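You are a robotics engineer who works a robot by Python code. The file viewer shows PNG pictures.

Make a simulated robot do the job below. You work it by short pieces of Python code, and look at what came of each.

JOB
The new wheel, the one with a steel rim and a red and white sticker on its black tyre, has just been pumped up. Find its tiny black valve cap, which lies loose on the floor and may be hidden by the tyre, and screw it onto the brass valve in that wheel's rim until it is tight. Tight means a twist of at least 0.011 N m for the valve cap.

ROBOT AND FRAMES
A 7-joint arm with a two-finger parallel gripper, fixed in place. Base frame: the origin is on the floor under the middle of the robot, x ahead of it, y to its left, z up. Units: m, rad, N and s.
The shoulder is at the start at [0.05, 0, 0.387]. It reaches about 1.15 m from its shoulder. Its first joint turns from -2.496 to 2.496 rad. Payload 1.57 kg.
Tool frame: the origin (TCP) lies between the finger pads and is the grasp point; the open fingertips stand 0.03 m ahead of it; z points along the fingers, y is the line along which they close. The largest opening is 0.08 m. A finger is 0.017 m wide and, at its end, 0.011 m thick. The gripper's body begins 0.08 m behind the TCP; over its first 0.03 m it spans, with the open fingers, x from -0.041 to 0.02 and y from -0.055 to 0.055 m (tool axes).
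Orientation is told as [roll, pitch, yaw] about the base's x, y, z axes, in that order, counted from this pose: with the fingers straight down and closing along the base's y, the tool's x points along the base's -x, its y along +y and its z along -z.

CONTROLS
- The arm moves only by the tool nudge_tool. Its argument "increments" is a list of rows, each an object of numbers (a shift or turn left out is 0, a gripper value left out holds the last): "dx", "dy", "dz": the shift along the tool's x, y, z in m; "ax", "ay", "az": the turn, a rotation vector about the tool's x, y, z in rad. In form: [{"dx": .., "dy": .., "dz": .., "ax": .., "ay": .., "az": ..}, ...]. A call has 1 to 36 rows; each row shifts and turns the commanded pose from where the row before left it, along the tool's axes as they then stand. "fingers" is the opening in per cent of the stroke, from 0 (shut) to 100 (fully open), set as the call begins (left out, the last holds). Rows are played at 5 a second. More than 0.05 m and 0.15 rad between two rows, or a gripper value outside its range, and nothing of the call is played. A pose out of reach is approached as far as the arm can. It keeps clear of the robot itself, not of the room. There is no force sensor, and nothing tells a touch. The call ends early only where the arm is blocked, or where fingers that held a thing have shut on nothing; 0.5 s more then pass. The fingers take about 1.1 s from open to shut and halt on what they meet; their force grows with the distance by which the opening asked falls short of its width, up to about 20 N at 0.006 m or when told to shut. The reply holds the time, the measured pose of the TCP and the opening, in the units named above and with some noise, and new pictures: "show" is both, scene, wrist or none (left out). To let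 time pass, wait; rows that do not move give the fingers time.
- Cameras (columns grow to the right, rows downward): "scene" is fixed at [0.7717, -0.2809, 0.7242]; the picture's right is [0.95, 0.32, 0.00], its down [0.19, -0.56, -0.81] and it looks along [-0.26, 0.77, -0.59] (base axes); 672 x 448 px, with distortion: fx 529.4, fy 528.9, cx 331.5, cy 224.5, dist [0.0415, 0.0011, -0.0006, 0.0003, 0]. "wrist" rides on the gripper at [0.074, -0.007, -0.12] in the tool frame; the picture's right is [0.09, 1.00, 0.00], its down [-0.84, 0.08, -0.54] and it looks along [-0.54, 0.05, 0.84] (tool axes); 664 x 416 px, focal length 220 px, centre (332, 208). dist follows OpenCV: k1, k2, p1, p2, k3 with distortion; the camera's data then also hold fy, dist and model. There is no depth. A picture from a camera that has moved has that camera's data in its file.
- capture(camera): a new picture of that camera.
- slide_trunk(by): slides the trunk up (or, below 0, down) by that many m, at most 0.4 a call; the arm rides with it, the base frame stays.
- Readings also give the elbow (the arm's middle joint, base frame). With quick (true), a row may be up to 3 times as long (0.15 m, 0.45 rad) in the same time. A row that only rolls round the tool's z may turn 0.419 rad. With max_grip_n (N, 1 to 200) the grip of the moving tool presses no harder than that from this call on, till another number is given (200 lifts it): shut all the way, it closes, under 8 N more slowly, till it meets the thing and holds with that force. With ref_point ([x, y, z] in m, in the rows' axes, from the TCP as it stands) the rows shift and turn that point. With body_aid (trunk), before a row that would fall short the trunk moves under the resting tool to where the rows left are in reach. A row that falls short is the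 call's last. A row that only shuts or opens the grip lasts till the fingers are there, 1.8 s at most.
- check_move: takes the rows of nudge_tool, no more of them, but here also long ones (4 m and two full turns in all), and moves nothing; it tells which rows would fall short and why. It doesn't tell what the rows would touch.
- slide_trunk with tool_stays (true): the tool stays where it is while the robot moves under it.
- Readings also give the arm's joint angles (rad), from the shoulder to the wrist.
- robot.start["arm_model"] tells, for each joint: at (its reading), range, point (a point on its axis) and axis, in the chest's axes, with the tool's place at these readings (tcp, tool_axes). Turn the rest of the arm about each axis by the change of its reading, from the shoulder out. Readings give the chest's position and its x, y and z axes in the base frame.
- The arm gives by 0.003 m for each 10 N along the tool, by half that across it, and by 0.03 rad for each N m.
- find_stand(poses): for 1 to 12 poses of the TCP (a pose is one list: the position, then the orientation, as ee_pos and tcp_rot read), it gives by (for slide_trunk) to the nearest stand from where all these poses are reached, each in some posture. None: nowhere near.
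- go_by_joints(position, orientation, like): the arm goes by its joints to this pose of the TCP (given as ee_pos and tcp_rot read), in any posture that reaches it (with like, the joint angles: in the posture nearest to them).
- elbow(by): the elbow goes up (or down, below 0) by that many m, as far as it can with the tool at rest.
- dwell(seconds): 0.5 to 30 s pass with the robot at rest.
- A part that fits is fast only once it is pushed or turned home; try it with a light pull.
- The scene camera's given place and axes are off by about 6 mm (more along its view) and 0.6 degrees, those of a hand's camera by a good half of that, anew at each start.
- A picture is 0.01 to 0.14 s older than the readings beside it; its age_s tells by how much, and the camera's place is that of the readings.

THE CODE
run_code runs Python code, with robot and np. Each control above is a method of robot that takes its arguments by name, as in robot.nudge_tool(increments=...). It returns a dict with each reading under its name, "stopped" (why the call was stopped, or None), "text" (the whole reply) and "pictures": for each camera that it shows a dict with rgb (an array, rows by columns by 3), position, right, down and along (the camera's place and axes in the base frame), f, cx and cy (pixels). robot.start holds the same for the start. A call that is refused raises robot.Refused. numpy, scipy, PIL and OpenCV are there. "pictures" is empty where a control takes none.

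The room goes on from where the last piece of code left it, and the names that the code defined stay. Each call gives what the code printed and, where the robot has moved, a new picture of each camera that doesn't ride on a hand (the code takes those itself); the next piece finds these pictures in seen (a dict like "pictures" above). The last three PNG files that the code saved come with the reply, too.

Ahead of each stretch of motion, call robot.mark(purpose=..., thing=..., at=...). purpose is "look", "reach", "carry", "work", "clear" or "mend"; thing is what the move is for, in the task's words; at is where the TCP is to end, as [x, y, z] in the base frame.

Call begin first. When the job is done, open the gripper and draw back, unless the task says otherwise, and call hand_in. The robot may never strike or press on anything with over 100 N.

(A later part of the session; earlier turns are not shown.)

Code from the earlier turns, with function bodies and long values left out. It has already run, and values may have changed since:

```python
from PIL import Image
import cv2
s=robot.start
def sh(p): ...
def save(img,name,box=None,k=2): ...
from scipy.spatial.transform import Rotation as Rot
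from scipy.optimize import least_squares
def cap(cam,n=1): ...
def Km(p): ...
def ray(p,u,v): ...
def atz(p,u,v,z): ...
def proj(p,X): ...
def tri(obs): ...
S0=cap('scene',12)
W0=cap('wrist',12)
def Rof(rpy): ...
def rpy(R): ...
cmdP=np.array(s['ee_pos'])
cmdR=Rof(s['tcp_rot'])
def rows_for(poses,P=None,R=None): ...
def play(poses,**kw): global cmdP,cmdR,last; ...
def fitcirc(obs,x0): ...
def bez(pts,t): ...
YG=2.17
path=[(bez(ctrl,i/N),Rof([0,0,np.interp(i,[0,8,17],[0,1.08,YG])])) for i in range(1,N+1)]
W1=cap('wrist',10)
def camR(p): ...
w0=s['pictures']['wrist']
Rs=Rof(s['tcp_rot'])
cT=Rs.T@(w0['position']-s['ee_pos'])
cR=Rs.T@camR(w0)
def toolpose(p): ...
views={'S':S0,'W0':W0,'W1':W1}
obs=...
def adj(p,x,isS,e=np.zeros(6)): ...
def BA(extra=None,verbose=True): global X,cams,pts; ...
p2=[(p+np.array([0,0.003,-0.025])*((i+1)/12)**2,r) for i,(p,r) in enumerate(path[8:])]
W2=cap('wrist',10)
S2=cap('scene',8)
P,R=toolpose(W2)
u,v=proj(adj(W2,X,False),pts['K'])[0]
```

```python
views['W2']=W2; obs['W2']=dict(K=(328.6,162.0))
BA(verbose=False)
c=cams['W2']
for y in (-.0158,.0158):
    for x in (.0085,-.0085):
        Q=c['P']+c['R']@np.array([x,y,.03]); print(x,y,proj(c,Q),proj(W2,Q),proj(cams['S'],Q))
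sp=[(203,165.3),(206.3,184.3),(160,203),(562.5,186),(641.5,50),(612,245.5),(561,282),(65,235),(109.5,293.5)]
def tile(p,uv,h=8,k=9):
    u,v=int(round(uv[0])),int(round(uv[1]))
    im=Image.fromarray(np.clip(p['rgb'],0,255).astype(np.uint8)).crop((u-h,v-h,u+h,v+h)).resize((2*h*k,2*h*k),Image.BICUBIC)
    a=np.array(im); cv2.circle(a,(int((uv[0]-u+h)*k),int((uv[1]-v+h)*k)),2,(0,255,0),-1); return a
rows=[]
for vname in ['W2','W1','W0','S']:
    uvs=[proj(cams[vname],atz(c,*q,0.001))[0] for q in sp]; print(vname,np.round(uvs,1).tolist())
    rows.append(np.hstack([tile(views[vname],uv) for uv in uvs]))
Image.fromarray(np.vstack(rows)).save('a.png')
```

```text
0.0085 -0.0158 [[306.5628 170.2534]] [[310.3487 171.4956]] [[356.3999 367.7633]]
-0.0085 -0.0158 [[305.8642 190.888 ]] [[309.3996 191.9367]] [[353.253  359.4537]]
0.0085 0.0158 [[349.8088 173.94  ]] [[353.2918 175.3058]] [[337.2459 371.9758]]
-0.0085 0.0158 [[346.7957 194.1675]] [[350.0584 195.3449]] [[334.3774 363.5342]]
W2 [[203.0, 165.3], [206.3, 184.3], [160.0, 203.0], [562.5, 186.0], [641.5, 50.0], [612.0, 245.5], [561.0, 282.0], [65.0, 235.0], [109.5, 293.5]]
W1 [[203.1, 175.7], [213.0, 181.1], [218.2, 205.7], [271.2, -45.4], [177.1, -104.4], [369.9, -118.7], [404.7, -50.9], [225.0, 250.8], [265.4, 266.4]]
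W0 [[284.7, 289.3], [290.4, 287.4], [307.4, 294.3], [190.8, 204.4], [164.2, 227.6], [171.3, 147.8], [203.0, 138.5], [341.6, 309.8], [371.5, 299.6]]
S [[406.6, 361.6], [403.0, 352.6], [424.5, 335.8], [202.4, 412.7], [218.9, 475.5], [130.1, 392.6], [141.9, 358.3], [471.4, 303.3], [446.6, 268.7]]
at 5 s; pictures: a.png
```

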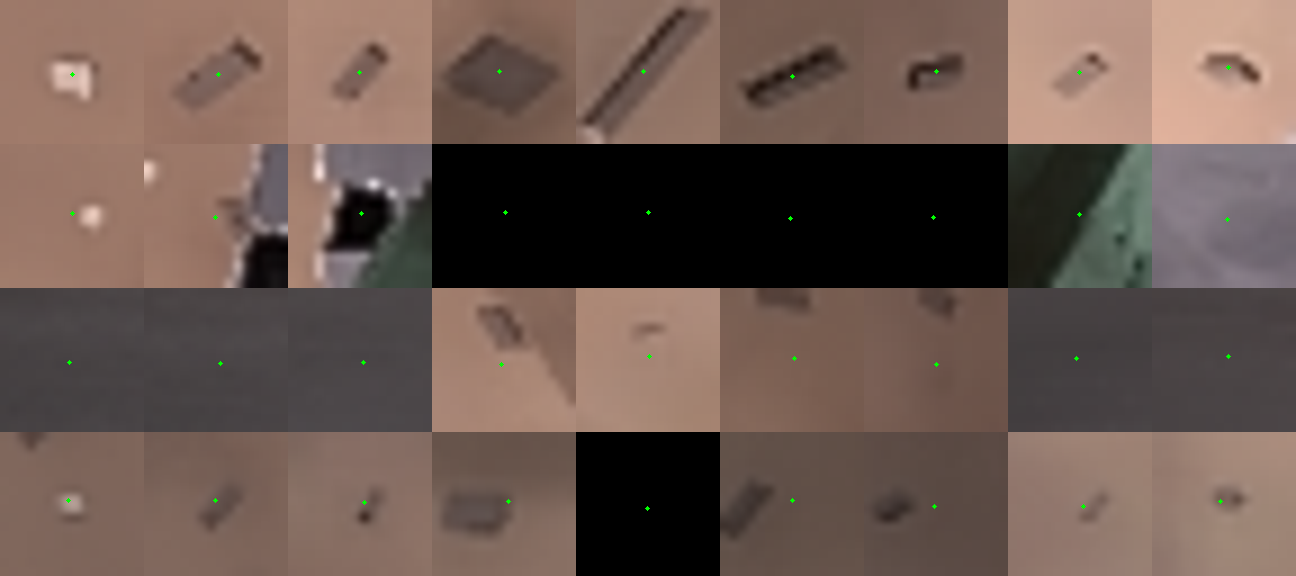

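```python
obs['W2'].update({f'f{i}':q for i,q in enumerate([(203,165.6),(206.3,184.3),(160,203),(562.6,186.2),(641.7,50),(612.2,245.5),(560.8,282.1),(65.2,235.1),(109.8,293.7)])})
obs['W1'].update(f0=(205.1,176.1))
obs['W0'].update(f3=(190.8,200.2),f4=(164,224.8),f5=(169.9,141.1),f6=(203,131.4))
obs['S'].update(f0=(406.8,361.9),f1=(403.6,353.3),f2=(425.1,336.2),f3=(198.9,413.9),f5=(124.6,393.5),f6=(137.2,358.3),f7=(472.6,303.3),f8=(447.4,268.3))
def ex(x,c,P): return [(P[n][2]-.001)/.001 for n in P if n[0]=='f']
BA(ex)
c=cams['W2']
for y in (-.0158,.0158):
    for x in (.0085,-.0085):
        Q=c['P']+c['R']@np.array([x,y,.03]); print(x,y,proj(c,Q),proj(cams['S'],Q))
print('cap in tool',c['R'].T@(pts['K']-c['P']))
for a,b in [((307.3,167.2),(356.5,370.2)),((352.0,170.9),(336.2,375.3))]:
    Q,e=tri([(c,*a),(cams['S'],*b)]); print(c['R'].T@(Q-c['P']),e)
save(W0,'a.png',(225,150,295,230),12); save(W1,'b.png',(365,160,435,240),12); save(S0,'c.png',(110,90,190,175),11)
```

```text
cost 5.425271963279942 scene [ 0.002  -0.0022  0.0028  0.004  -0.0063  0.0092] wrist [-0.0013  0.0016 -0.0027 -0.0059 -0.0037  0.0029] sd [0.0013 0.0013 0.0011 0.002  0.0025 0.0035]
W0 [ 0.0001  0.0001  0.      0.0001 -0.001   0.    ]
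W1 [-0.0001 -0.0002 -0.     -0.0007  0.0007 -0.0009]
W2 [-0.      0.0001  0.0001  0.0001  0.0006  0.0004]
A [0.4397 0.4698 0.0812] [0.0009 0.0008 0.0012] [('S', [-0.0, 0.1]), ('W0', [0.0, 0.1]), ('W1', [0.1, 0.0])]
B [0.4802 0.5271 0.0814] [0.0009 0.001  0.0013] [('S', [-0.1, 0.0]), ('W0', [0.0, -0.0]), ('W1', [-0.0, 0.1])]
C [0.4224 0.5682 0.0808] [0.0011 0.0024 0.0023] [('S', [-0.0, 0.1]), ('W1', [-0.0, 0.1])]
D [0.382  0.5102 0.0807] [0.001  0.0009 0.0013] [('S', [-0.1, 0.1]), ('W0', [0.1, 0.1])]
H [0.4315 0.5187 0.0816] [0.0009 0.0009 0.0013] [('S', [0.1, -0.1]), ('W0', [-0.1, -0.1]), ('W1', [0.0, 0.0])]
K [0.6209 0.2442 0.0124] [0.001 0.001 0.001] [('S', [0.1, -0.0]), ('W1', [0.0, -0.2]), ('W2', [-0.0, 0.0])]
V [0.5457 0.5402 0.1164] [0.001  0.0016 0.0015] [('S', [0.1, -0.1]), ('W1', [-0.0, -0.1])]
Vb [0.5449 0.5392 0.0893] [0.001  0.0016 0.0016] [('S', [0.0, -0.1]), ('W1', [0.0, -0.1])]
f0 [0.7063 0.325  0.0011] [0.0011 0.0012 0.0008] [('S', [0.1, 0.1]), ('W1', [-0.0, -0.0]), ('W2', [0.1, 0.1])]
f1 [0.6964 0.3422 0.0008] [0.001  0.0014 0.0009] [('S', [-0.1, -0.1]), ('W2', [-0.1, -0.1])]
f2 [0.7247 0.3934 0.0011] [0.0011 0.0017 0.0009] [('S', [0.0, -0.0]), ('W2', [0.0, -0.0])]
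f3 [0.4227 0.1197 0.0007] [0.0014 0.0013 0.0006] [('S', [-0.1, 0.0]), ('W0', [-0.0, 0.1]), ('W2', [-0.0, 0.1])]
f4 [0.498  0.039  0.0011] [0.0017 0.0015 0.0007] [('W0', [-0.1, 0.0]), ('W2', [-0.0, -0.0])]
f5 [0.2915 0.1142 0.0009] [0.0015 0.0015 0.0006] [('S', [-0.0, -0.0]), ('W0', [0.1, -0.0]), ('W2', [0.1, -0.0])]
f6 [0.2673 0.1805 0.0011] [0.0014 0.0014 0.0006] [('S', [0.0, -0.0]), ('W0', [0.1, -0.0]), ('W2', [0.0, -0.0])]
f7 [0.795  0.5075 0.0008] [0.0013 0.0022 0.0008] [('S', [-0.1, 0.0]), ('W2', [-0.0, 0.0])]
f8 [0.733  0.5948 0.0011] [0.0012 0.0026 0.0009] [('S', [-0.0, -0.1]), ('W2', [-0.0, -0.1])]
0.0085 -0.0158 [[307.6684 167.3458]] [[356.2232 369.8125]]
-0.0085 -0.0158 [[306.9405 187.823 ]] [[353.0778 361.498 ]]
0.0085 0.0158 [[350.301  170.9543]] [[337.0841 374.0261]]
-0.0085 0.0158 [[347.3091 191.0292]] [[334.2174 365.5791]]
cap in tool [ 0.002  -0.0001  0.061 ]
[ 0.008  -0.0163  0.0317] [array([-0.1283, -0.11  ]), array([-0.1144, -0.0452])]
[0.0075 0.0173 0.0334] [array([-0.2483, -0.4237]), array([-0.2167, -0.1763])]
at 5 s; pictures: a.png, b.png, c.png
```

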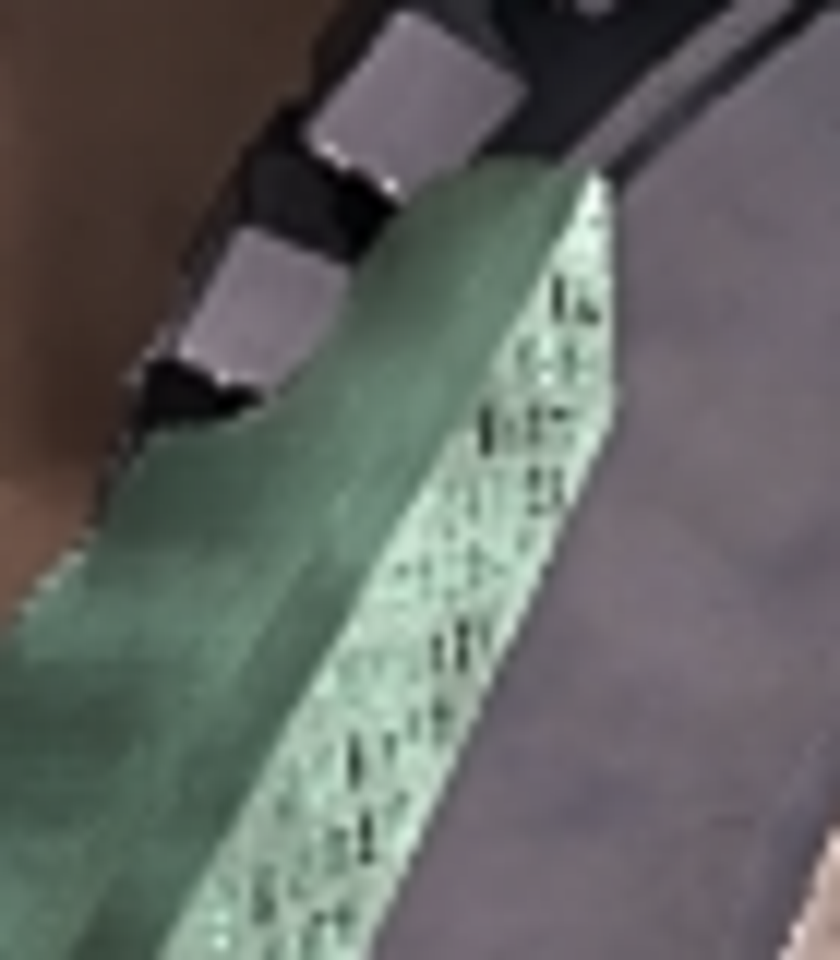

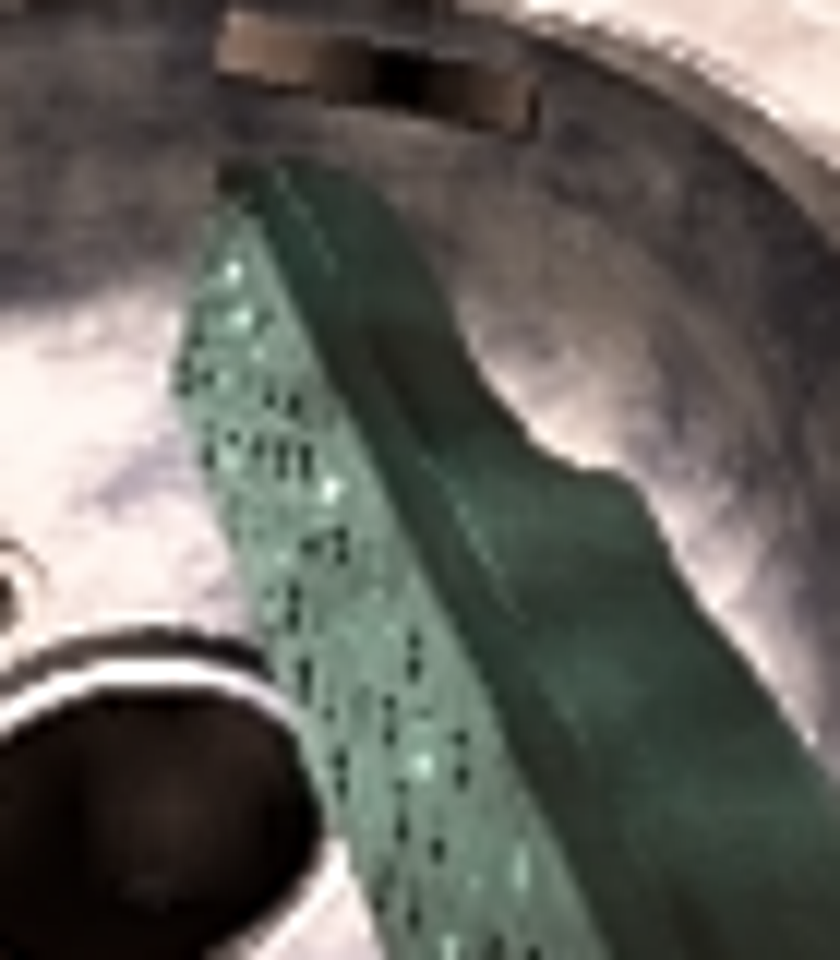

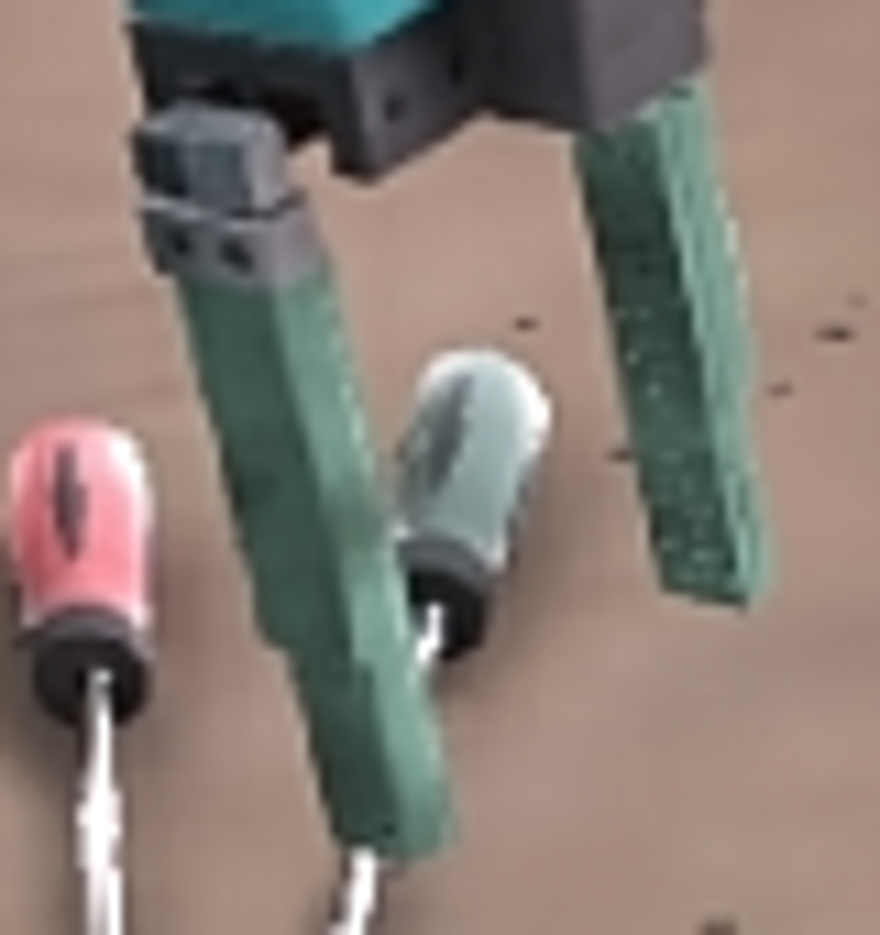

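```python
def tp(c,q): return c['P']+c['R']@np.array(q)
def ex(x,c,P):
    r=[(P[n][2]-.001)/.001 for n in P if n[0]=='f']
    w=c['W0']
    for q,uv in [((.008,-.04,.0305),(275.2,164.3)),((-.008,-.04,.0305),(276.2,184.5)),((.008,.04,.0305),(383.7,173.6)),((-.008,.04,.0305),(379.3,192))]:
        r+=list((proj(w,tp(w,q))[0]-uv)/1.0)
    for q,uv in [((.008,.04,.0305),(170.2,143.6)),((-.008,.04,.0305),(177.7,145.2))]:
        r+=list((proj(c['S'],tp(w,q))[0]-uv)/.8)
    w=c['W2']
    for q,uv in [((.008,-.0163,.0305),(356.5,370.2)),((.008,.0163,.0305),(336.2,375.3))]:
        r+=list((proj(c['S'],tp(w,q))[0]-uv)/.8)
    return r
BA(ex,False); print(X[:12],np.round(ex(X,cams,pts),1)); c=cams['W2']
k=c['R'].T@(pts['K']-c['P']); print('cap in tool',k,pts['K'],pts['V'])
d=c['R']@np.array([k[0],k[1],k[2]-0.0222]); print(d)
assert abs(k[0])<.004 and abs(k[1])<.002 and -0.040<d[2]<-0.036
Pa=cmdP.copy()
play([(Pa+d*t,cmdR) for t in (.35,.65,.88,1)])
W3=cap('wrist',10); S3=cap('scene',8)
P,R=toolpose(W3); print(P,rpy(R))
c=adj(W3,X,False); print(proj(c,pts['K']), c['R'].T@(pts['K']-c['P']))
save(W3,'b.png',(295,150,365,210),14); save(S3,'c.png',(315,345,375,405),14)
```

```text
[ 0.0031 -0.002   0.0037  0.0044 -0.0073  0.0117 -0.0016  0.0006 -0.003  -0.0063 -0.0034  0.0006] [ 0.3 -0.2  0.1 -0.2  0.1 -0.   0.2 -0.2  0.   0.4  0.   0.3 -0.6 -0.7  0.  -0.8  0.2 -0.8 -0.3 -0.7 -0.5 -0.5 -0.1  0.2 -1.1]
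cap in tool [ 0.0017 -0.0007  0.0606] [0.6213 0.2448 0.0127] [0.5453 0.54   0.1173]
[ 0.0016 -0.0007 -0.0384]
clock: 6.9
ee_pos: [0.6227, 0.2426, 0.036]
tcp_rot: [-0.003, -0.002, 2.171]
gripper_width: 0.0316
joint angles: [-0.852, 0.518, 0.332, 0.216, -0.007, 0.239, -1.979]
elbow: [0.4843, 0.2131, 0.486]
joints allow a turn about the tool's z of: [5.061, -1.222]
trunk travel left (down, up): [-0.107, 0.103]
chest position: [0.0001, 0.0007, 0.4726]
chest axes: [[1.0, 0.0, -0.0026], [0.0, 1.0, -0.0027], [0.0026, 0.0027, 1.0]]
cmd [0.6216 0.2423 0.0366] [0.   0.   2.17] stopped None
[0.6226 0.2433 0.0362] [-0.0025 -0.0033  2.1686]
[[329.2707 185.2327]] [-0.0019  0.0003  0.0235]
at 7 s; pictures: scene, b.png, c.png
```

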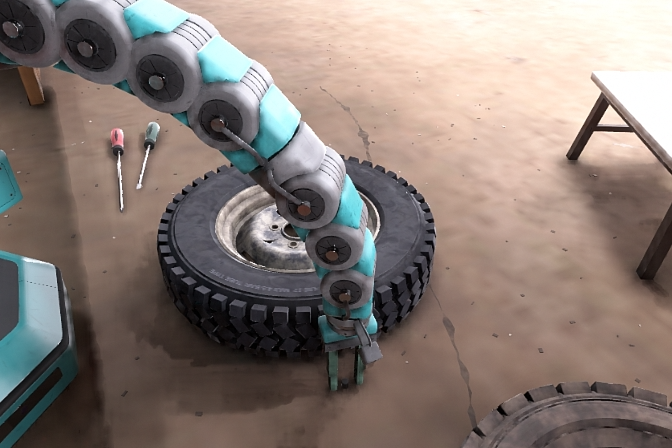

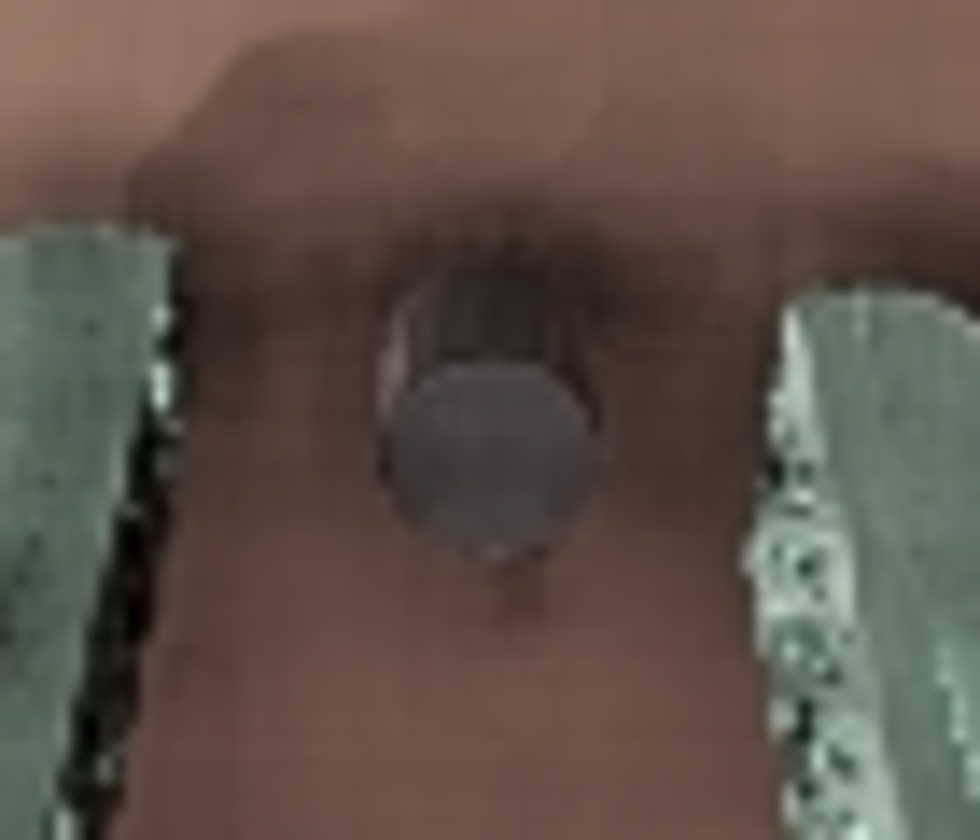

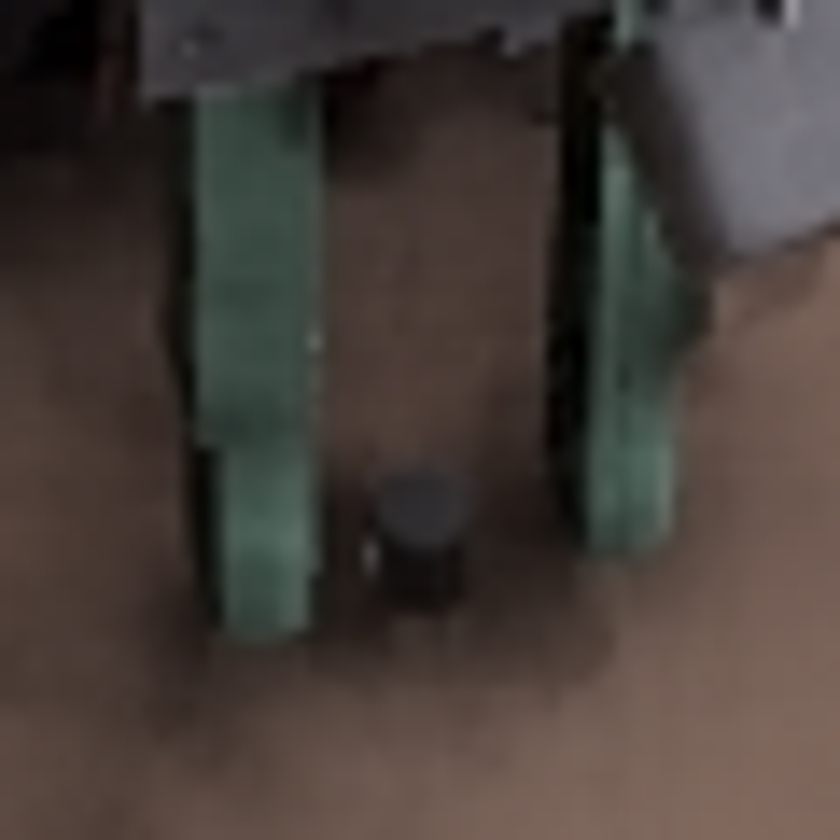

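```python
play([(cmdP+[0,0,-.001],cmdR)]+[(cmdP+[0,0,-.001],cmdR)]*3,fingers=0,max_grip_n=10)
W4=cap('wrist',10); S4=cap('scene',8)
P,R=toolpose(W4); print(P,rpy(R))
save(W4,'b.png',(295,150,365,210),14); save(S4,'c.png',(315,345,375,405),14)
```

```text
clock: 8.8
ee_pos: [0.623, 0.243, 0.0334]
tcp_rot: [0.001, 0.002, 2.172]
gripper_width: 0.0114
joint angles: [-0.853, 0.52, 0.332, 0.215, -0.01, 0.239, -1.972]
elbow: [0.4839, 0.2167, 0.4879]
joints allow a turn about the tool's z of: [5.061, -1.222]
trunk travel left (down, up): [-0.107, 0.103]
chest position: [0.0002, 0.0007, 0.4726]
chest axes: [[1.0, 0.0, -0.0027], [0.0, 1.0, -0.0028], [0.0027, 0.0028, 1.0]]
cmd [0.6216 0.2423 0.0356] [0.   0.   2.17] stopped None
[0.6216 0.2448 0.0355] [-0.001  -0.0012  2.1673]
at 9 s; pictures: scene, b.png, c.png
```

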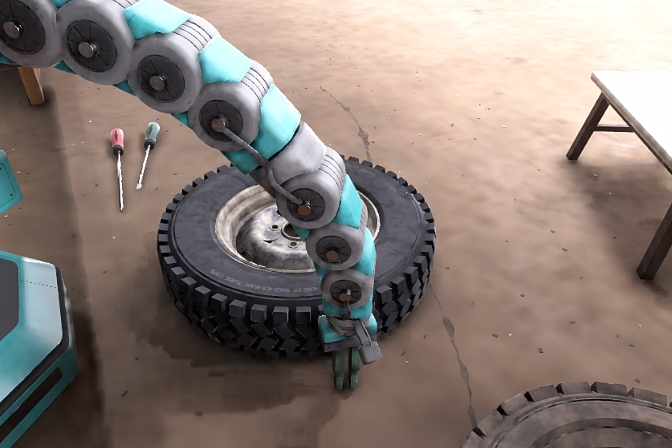

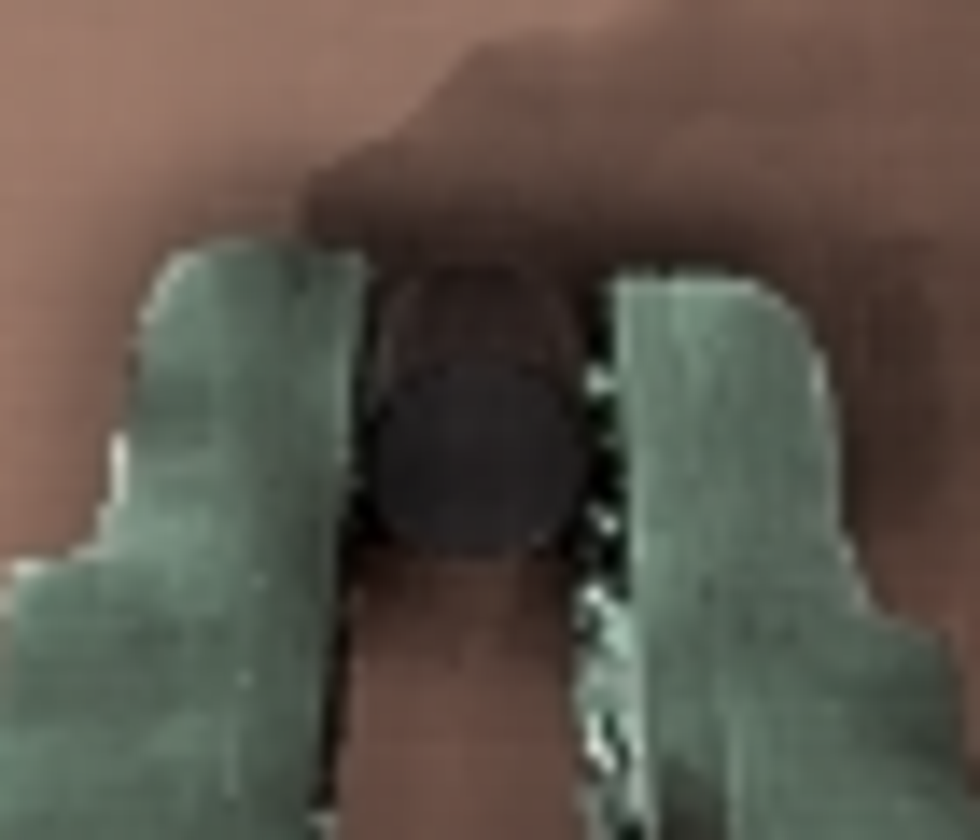

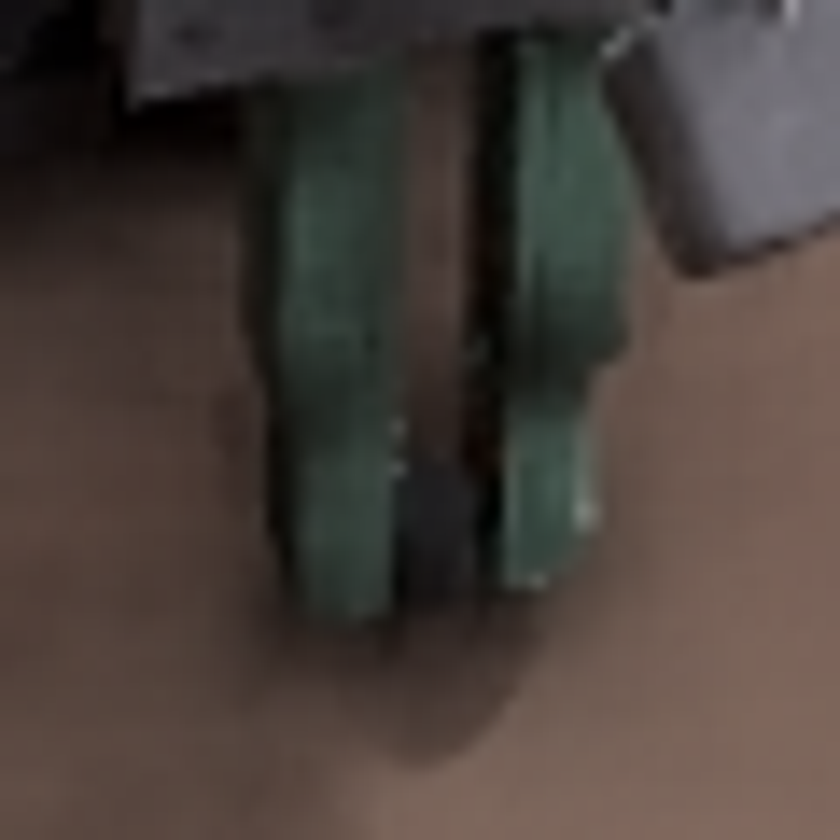

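```python
views['W3']=W3; obs['W3']=dict(K=(330.1,182.9))
Pa=cmdP.copy(); YV=3.45
ctrl=[Pa,Pa+[0,0,.15],[0.62,0.25,0.28],[0.545,0.54,0.25],[0.5453,0.5388,0.181]]
ts=np.linspace(0,1,400); C=np.array([bez(ctrl,t) for t in ts]); L=np.r_[0,np.cumsum(np.linalg.norm(np.diff(C,axis=0),axis=1))]
N=19; e=lambda t: .35*t+.65*(3*t*t-2*t**3)
path=[]
for i in range(1,N+1):
    t=np.interp(e(i/N)*L[-1],L,ts); path.append((bez(ctrl,t),Rof([0,0,np.interp(i,[0,4,N-1,N],[YG,YG,YV,YV])])))
    p=path[-1][0]; print(i,p,np.linalg.norm(p[:2]-[.4315,.5187]).round(3),rpy(path[-1][1])[2].round(2))
print(robot.check_move(increments=rows_for(path)+[dict(dz=.035),dict(az=2.8),dict(az=2.8)])['text'])
```

```text
1 [0.6216 0.2423 0.0466] 0.335 2.17
2 [0.6216 0.2425 0.0621] 0.335 2.17
3 [0.6214 0.2431 0.0815] 0.335 2.17
4 [0.621  0.2449 0.1043] 0.333 2.17
5 [0.6199 0.2489 0.1298] 0.329 2.26
6 [0.6179 0.2571 0.1566] 0.321 2.35
7 [0.6142 0.2715 0.1826] 0.307 2.44
8 [0.6087 0.293  0.2047] 0.287 2.54
9 [0.6018 0.3199 0.2206] 0.262 2.63
10 [0.5941 0.3498 0.2306] 0.234 2.72
11 [0.5862 0.3805 0.2356] 0.207 2.81
12 [0.5784 0.4108 0.2366] 0.182 2.9
13 [0.5709 0.4398 0.2346] 0.16 2.99
14 [0.5639 0.4667 0.2299] 0.142 3.08
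15 [0.5577 0.4908 0.223 ] 0.129 -3.11
16 [0.5524 0.5112 0.2142] 0.121 -3.02
17 [0.5484 0.5269 0.2035] 0.117 -2.92
18 [0.5459 0.5364 0.1916] 0.116 -2.83
19 [0.5453 0.5388 0.181 ] 0.116 -2.83
every row is in reach
at 9 s; pictures: scene
```

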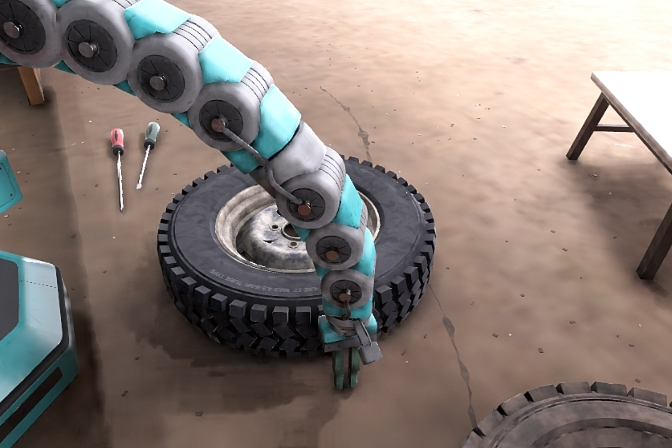

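```python
robot.mark(purpose='carry',thing='valve cap',at=[0.5453,0.539,0.148])
play(path[:15])
W5=cap('wrist',12); S5=cap('scene',10)
P,R=toolpose(W5); print(P,rpy(R))
u,v=proj(adj(W5,X,False),pts['V'])[0]; print(u,v)
save(W5,'a.png'); save(W5,'b.png',(300,145,390,205),14); save(S5,'c.png',(335,170,395,245),13)
```

```text
clock: 12.4
ee_pos: [0.5583, 0.4897, 0.2227]
tcp_rot: [-0.001, -0.005, -3.104]
gripper_width: 0.0114
joint angles: [-1.002, 0.443, 0.175, 0.161, -0.084, 0.386, -2.482]
elbow: [0.4044, 0.3572, 0.6139]
joints allow a turn about the tool's z of: [5.585, -0.524]
trunk travel left (down, up): [-0.107, 0.103]
chest position: [0.0011, 0.0014, 0.4738]
chest axes: [[1.0, 0.0001, -0.0021], [-0.0001, 1.0, -0.0038], [0.0021, 0.0038, 1.0]]
cmd [0.5577 0.4908 0.223 ] [ 0.      0.     -3.1075] stopped None
[0.5564 0.4908 0.2236] [-0.0019 -0.0027 -3.1066]
282.2307781922477 151.63374323995052
at 12 s; pictures: scene, a.png, b.png, c.png
```

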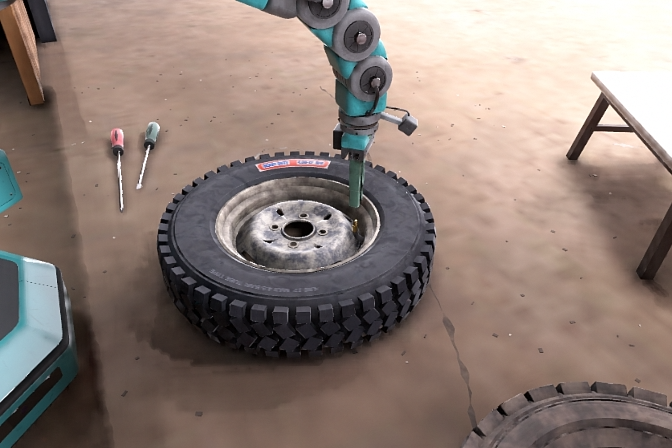

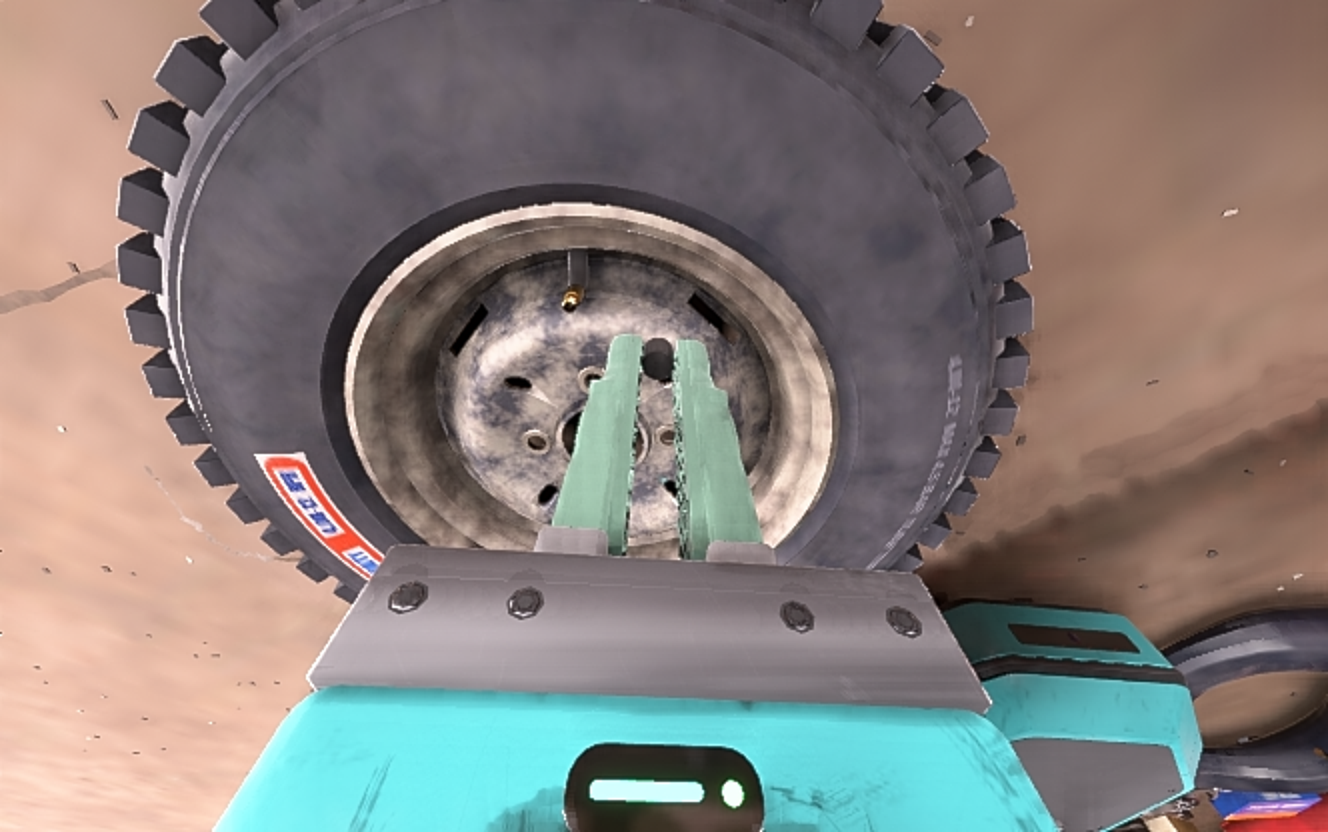

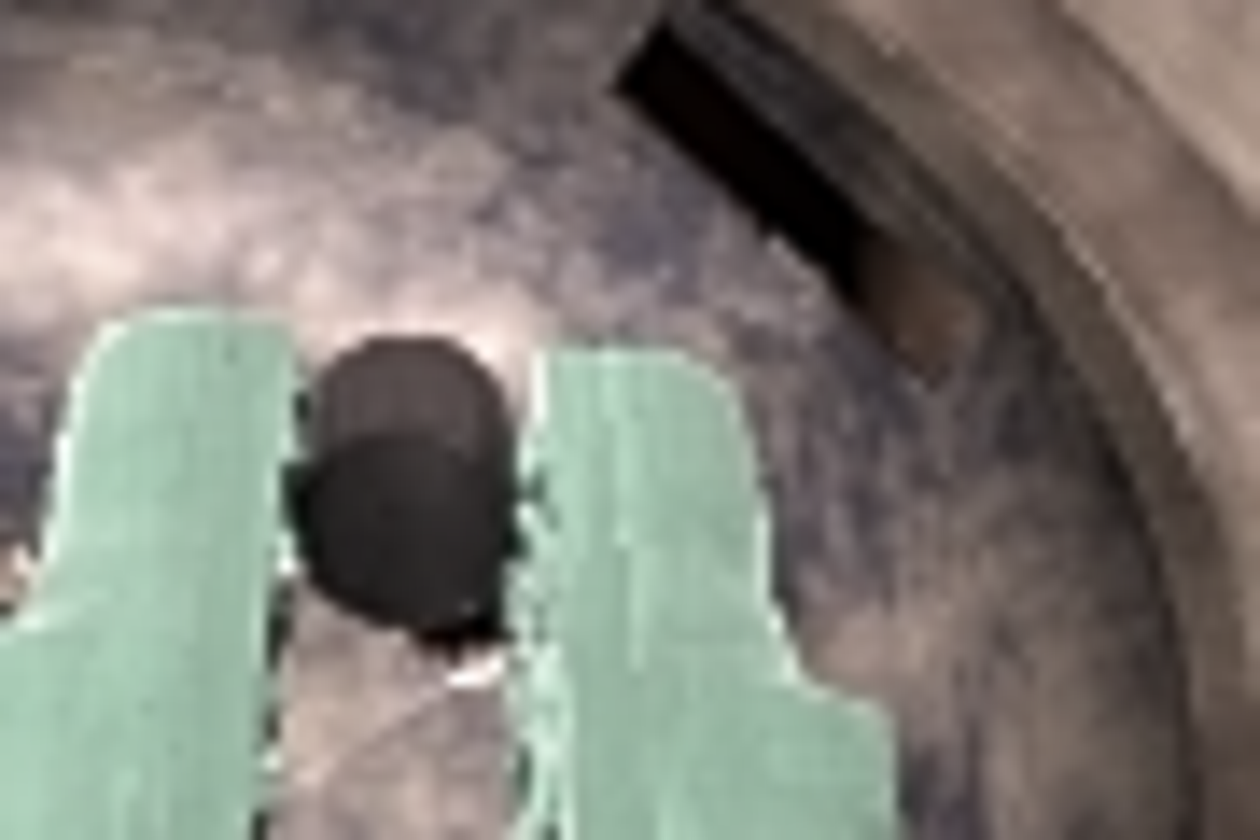

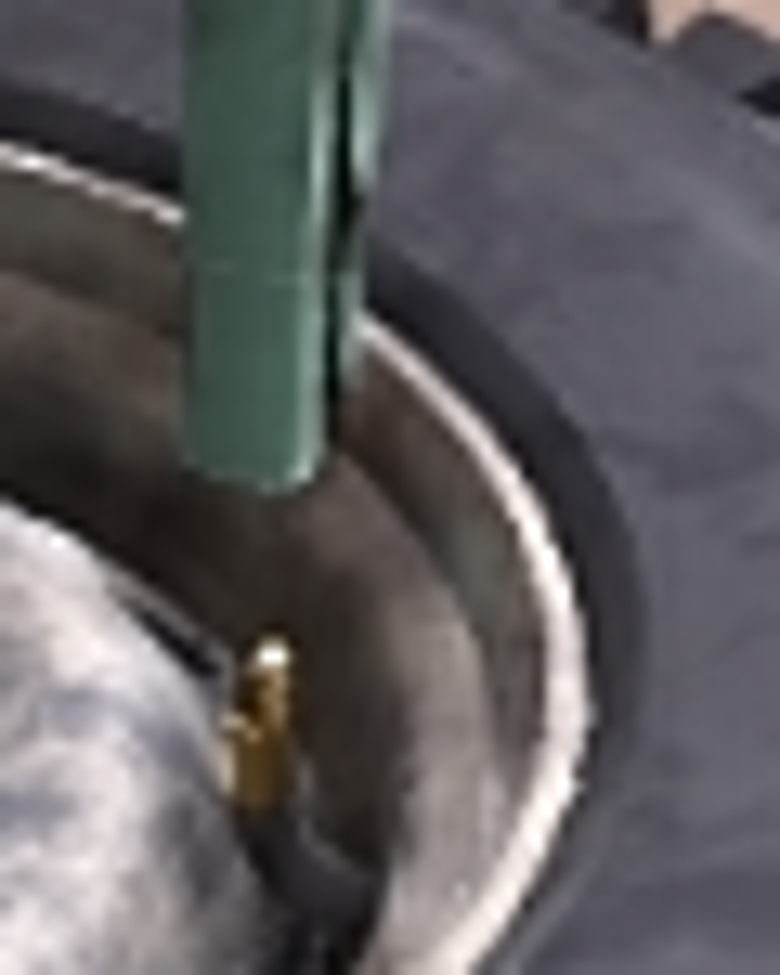

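```python
save(W5,'a.png',(268,122,304,160),26); save(W5,'b.png',(250,175,350,240),12)
c=adj(W5,X,False)
for n in pts: print(n,proj(c,pts[n]))
fs=['f0','f1','f3','f5','f6','f8']
Image.fromarray(np.hstack([tile(W5,proj(c,pts[n])[0]) for n in fs])).save('c.png')
```

```text
A [[334.2228 218.9541]]
B [[296.4641 190.908 ]]
C [[267.3502 221.6162]]
D [[304.5966 245.1289]]
H [[300.7674 220.2925]]
K [[513.9015  99.5644]]
V [[282.2308 151.6337]]
Vb [[287.307  144.6773]]
f0 [[484.9077   8.9326]]
f1 [[466.9093  17.4525]]
f2 [[434.9659 -23.4568]]
f3 [[510.7244 219.6088]]
f4 [[576.898  190.4293]]
f5 [[480.2928 266.2865]]
f6 [[448.0906 271.1013]]
f7 [[ 342.871  -155.9581]]
f8 [[248.895  -70.5769]]
at 12 s; pictures: a.png, b.png, c.png
```

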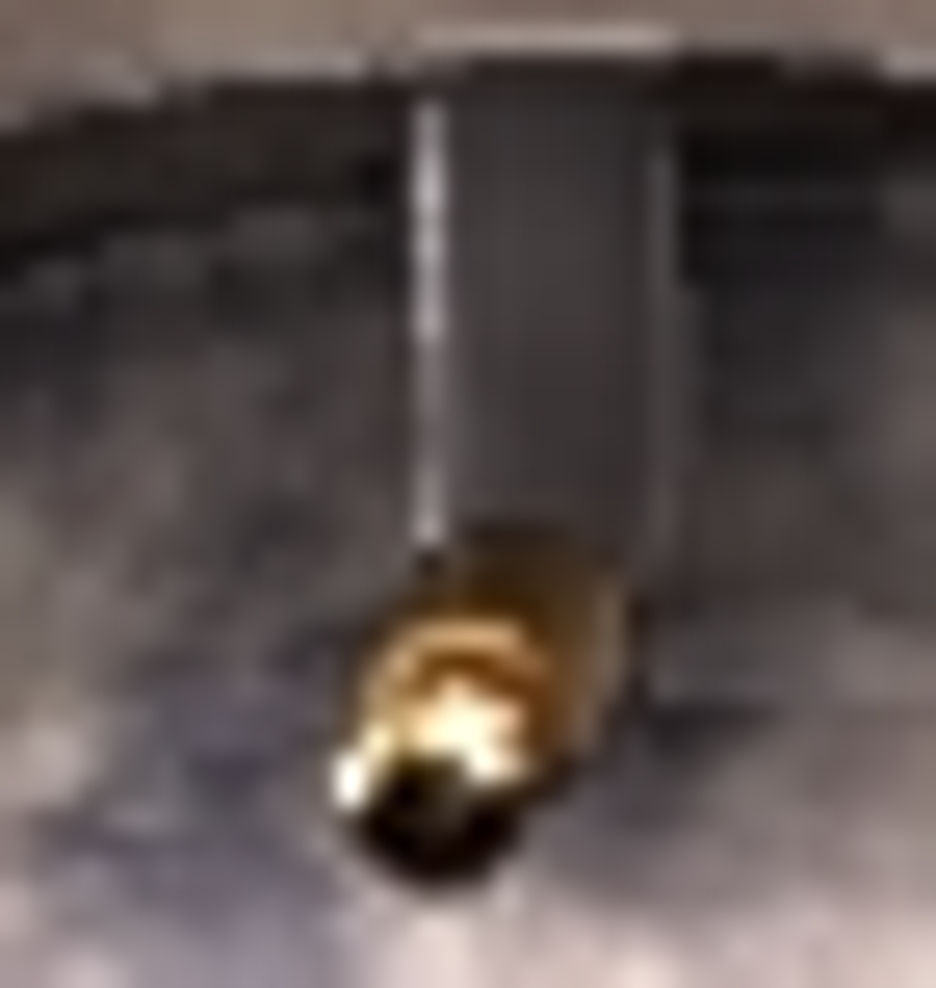

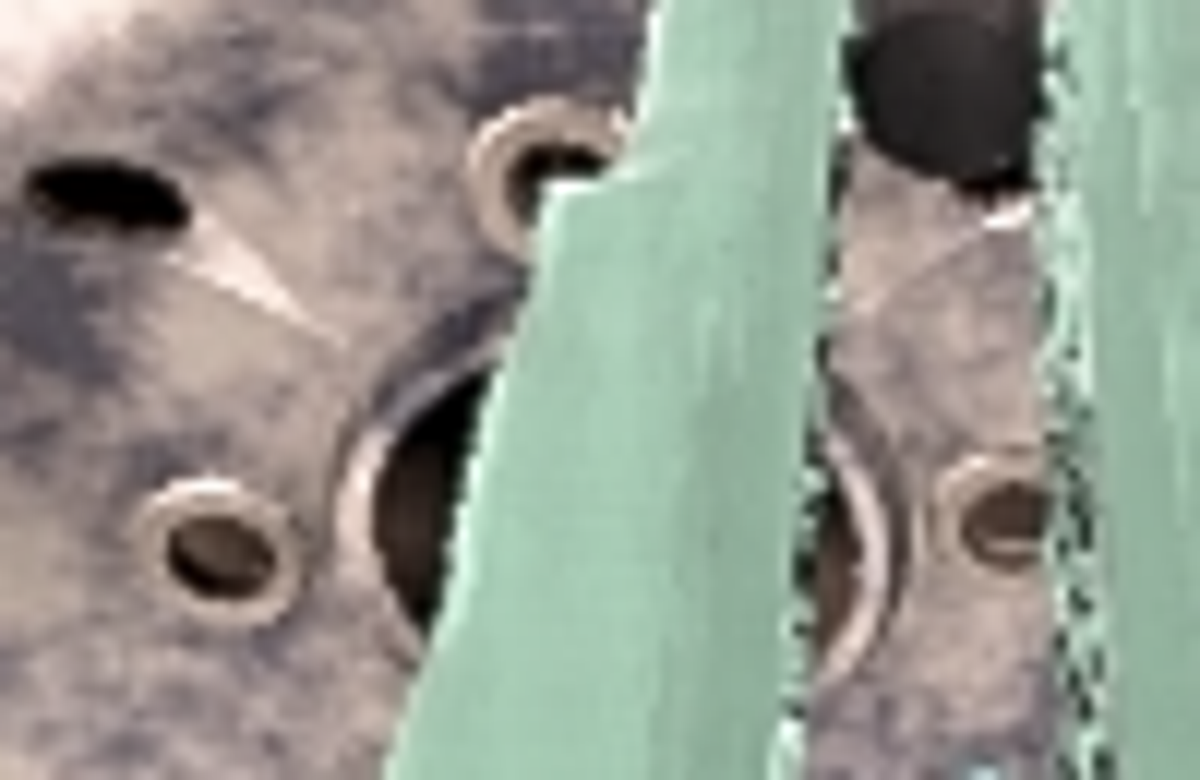

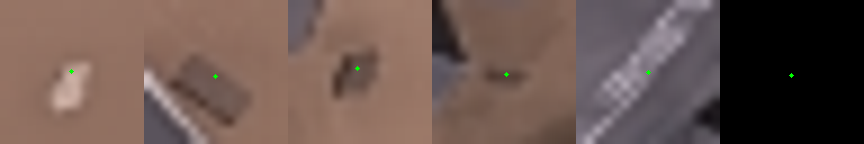

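```python
views['W5']=W5
obs['W5']=dict(V=(284.6,153.1),Vb=(288.4,146.2),C=(268.3,221.2),A=(334.6,218.8),B=(296.8,190.7),f0=(484.8,10.6),f1=(466.4,19.0),f3=(510.5,220.1),f5=(480.1,266.4))
BA(ex,False); print(X[:12]); 
for n in ['V','Vb','H','K']: print(n,pts[n],[ (v,(proj(cams[v],pts[n])[0]-obs[v][n]).round(1).tolist()) for v in obs if n in obs[v]])
print(cams['W5']['P'],cmdP)
off=cams['W5']['P']-cmdP
corr=np.r_[(pts['V']-off-path[-1][0])[:2],0]; print(corr)
assert np.linalg.norm(corr)<.005
play([(p+corr*(i+1)/4,r) for i,(p,r) in enumerate(path[15:])])
W6=cap('wrist',12); S6=cap('scene',12)
P,R=toolpose(W6); print(P,rpy(R))
c=adj(W6,X,False)
for n in pts: print(n,proj(c,pts[n]))
save(W6,'a.png'); save(W6,'b.png',(300,125,360,195),15); save(S6,'c.png',(335,180,385,240),16)
```

```text
[ 0.0028 -0.0024  0.0052  0.0032 -0.0083  0.012  -0.0015  0.0006 -0.0038 -0.0058 -0.0019  0.0002]
V [0.545  0.5379 0.1184] [('S', [-0.3, -0.2]), ('W1', [-0.2, -0.1]), ('W5', [-0.1, -0.1])]
Vb [0.5439 0.5381 0.0907] [('S', [-0.3, -0.2]), ('W1', [0.2, 0.0]), ('W5', [0.1, -0.3])]
H [0.4311 0.518  0.0819] [('S', [0.2, -0.1]), ('W0', [-0.2, -0.1]), ('W1', [0.1, 0.0])]
K [0.6215 0.2438 0.0127] [('S', [0.2, 0.1]), ('W1', [0.1, -0.2]), ('W2', [0.0, -0.2]), ('W3', [-0.0, 0.3])]
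[0.5568 0.491  0.224 ] [0.5577 0.4908 0.223 ]
[ 0.0005 -0.0011  0.    ]
clock: 13.7
ee_pos: [0.5463, 0.5375, 0.1828]
tcp_rot: [0.0, -0.001, -2.83]
gripper_width: 0.0114
joint angles: [-0.96, 0.501, 0.094, 0.103, -0.014, 0.407, -2.676]
elbow: [0.3946, 0.3912, 0.5616]
joints allow a turn about the tool's z of: [5.76, -0.349]
trunk travel left (down, up): [-0.107, 0.103]
chest position: [0.0011, 0.0015, 0.4738]
chest axes: [[1.0, 0.0, -0.0021], [0.0, 1.0, -0.0041], [0.0021, 0.0041, 1.0]]
cmd [0.5458 0.5377 0.181 ] [ 0.      0.     -2.8332] stopped None
[0.545  0.5386 0.1826] [ 0.001  -0.0001 -2.8365]
A [[347.0483 240.3254]]
B [[317.6553 202.5072]]
C [[272.3378 227.5077]]
D [[304.401  260.3792]]
H [[310.4719 234.2503]]
K [[542.6624 164.2248]]
V [[330.03   162.8811]]
Vb [[329.4473 153.4759]]
f0 [[548.4058  72.6869]]
f1 [[529.9823  74.859 ]]
f2 [[517.8623  25.1151]]
f3 [[497.2553 269.8907]]
f4 [[558.6682 256.2467]]
f5 [[456.264  306.2758]]
f6 [[426.4974 305.6463]]
f7 [[ 483.2228 -149.8029]]
f8 [[ 352.0465 -103.7287]]
at 14 s; pictures: scene, a.png, b.png, c.png
```

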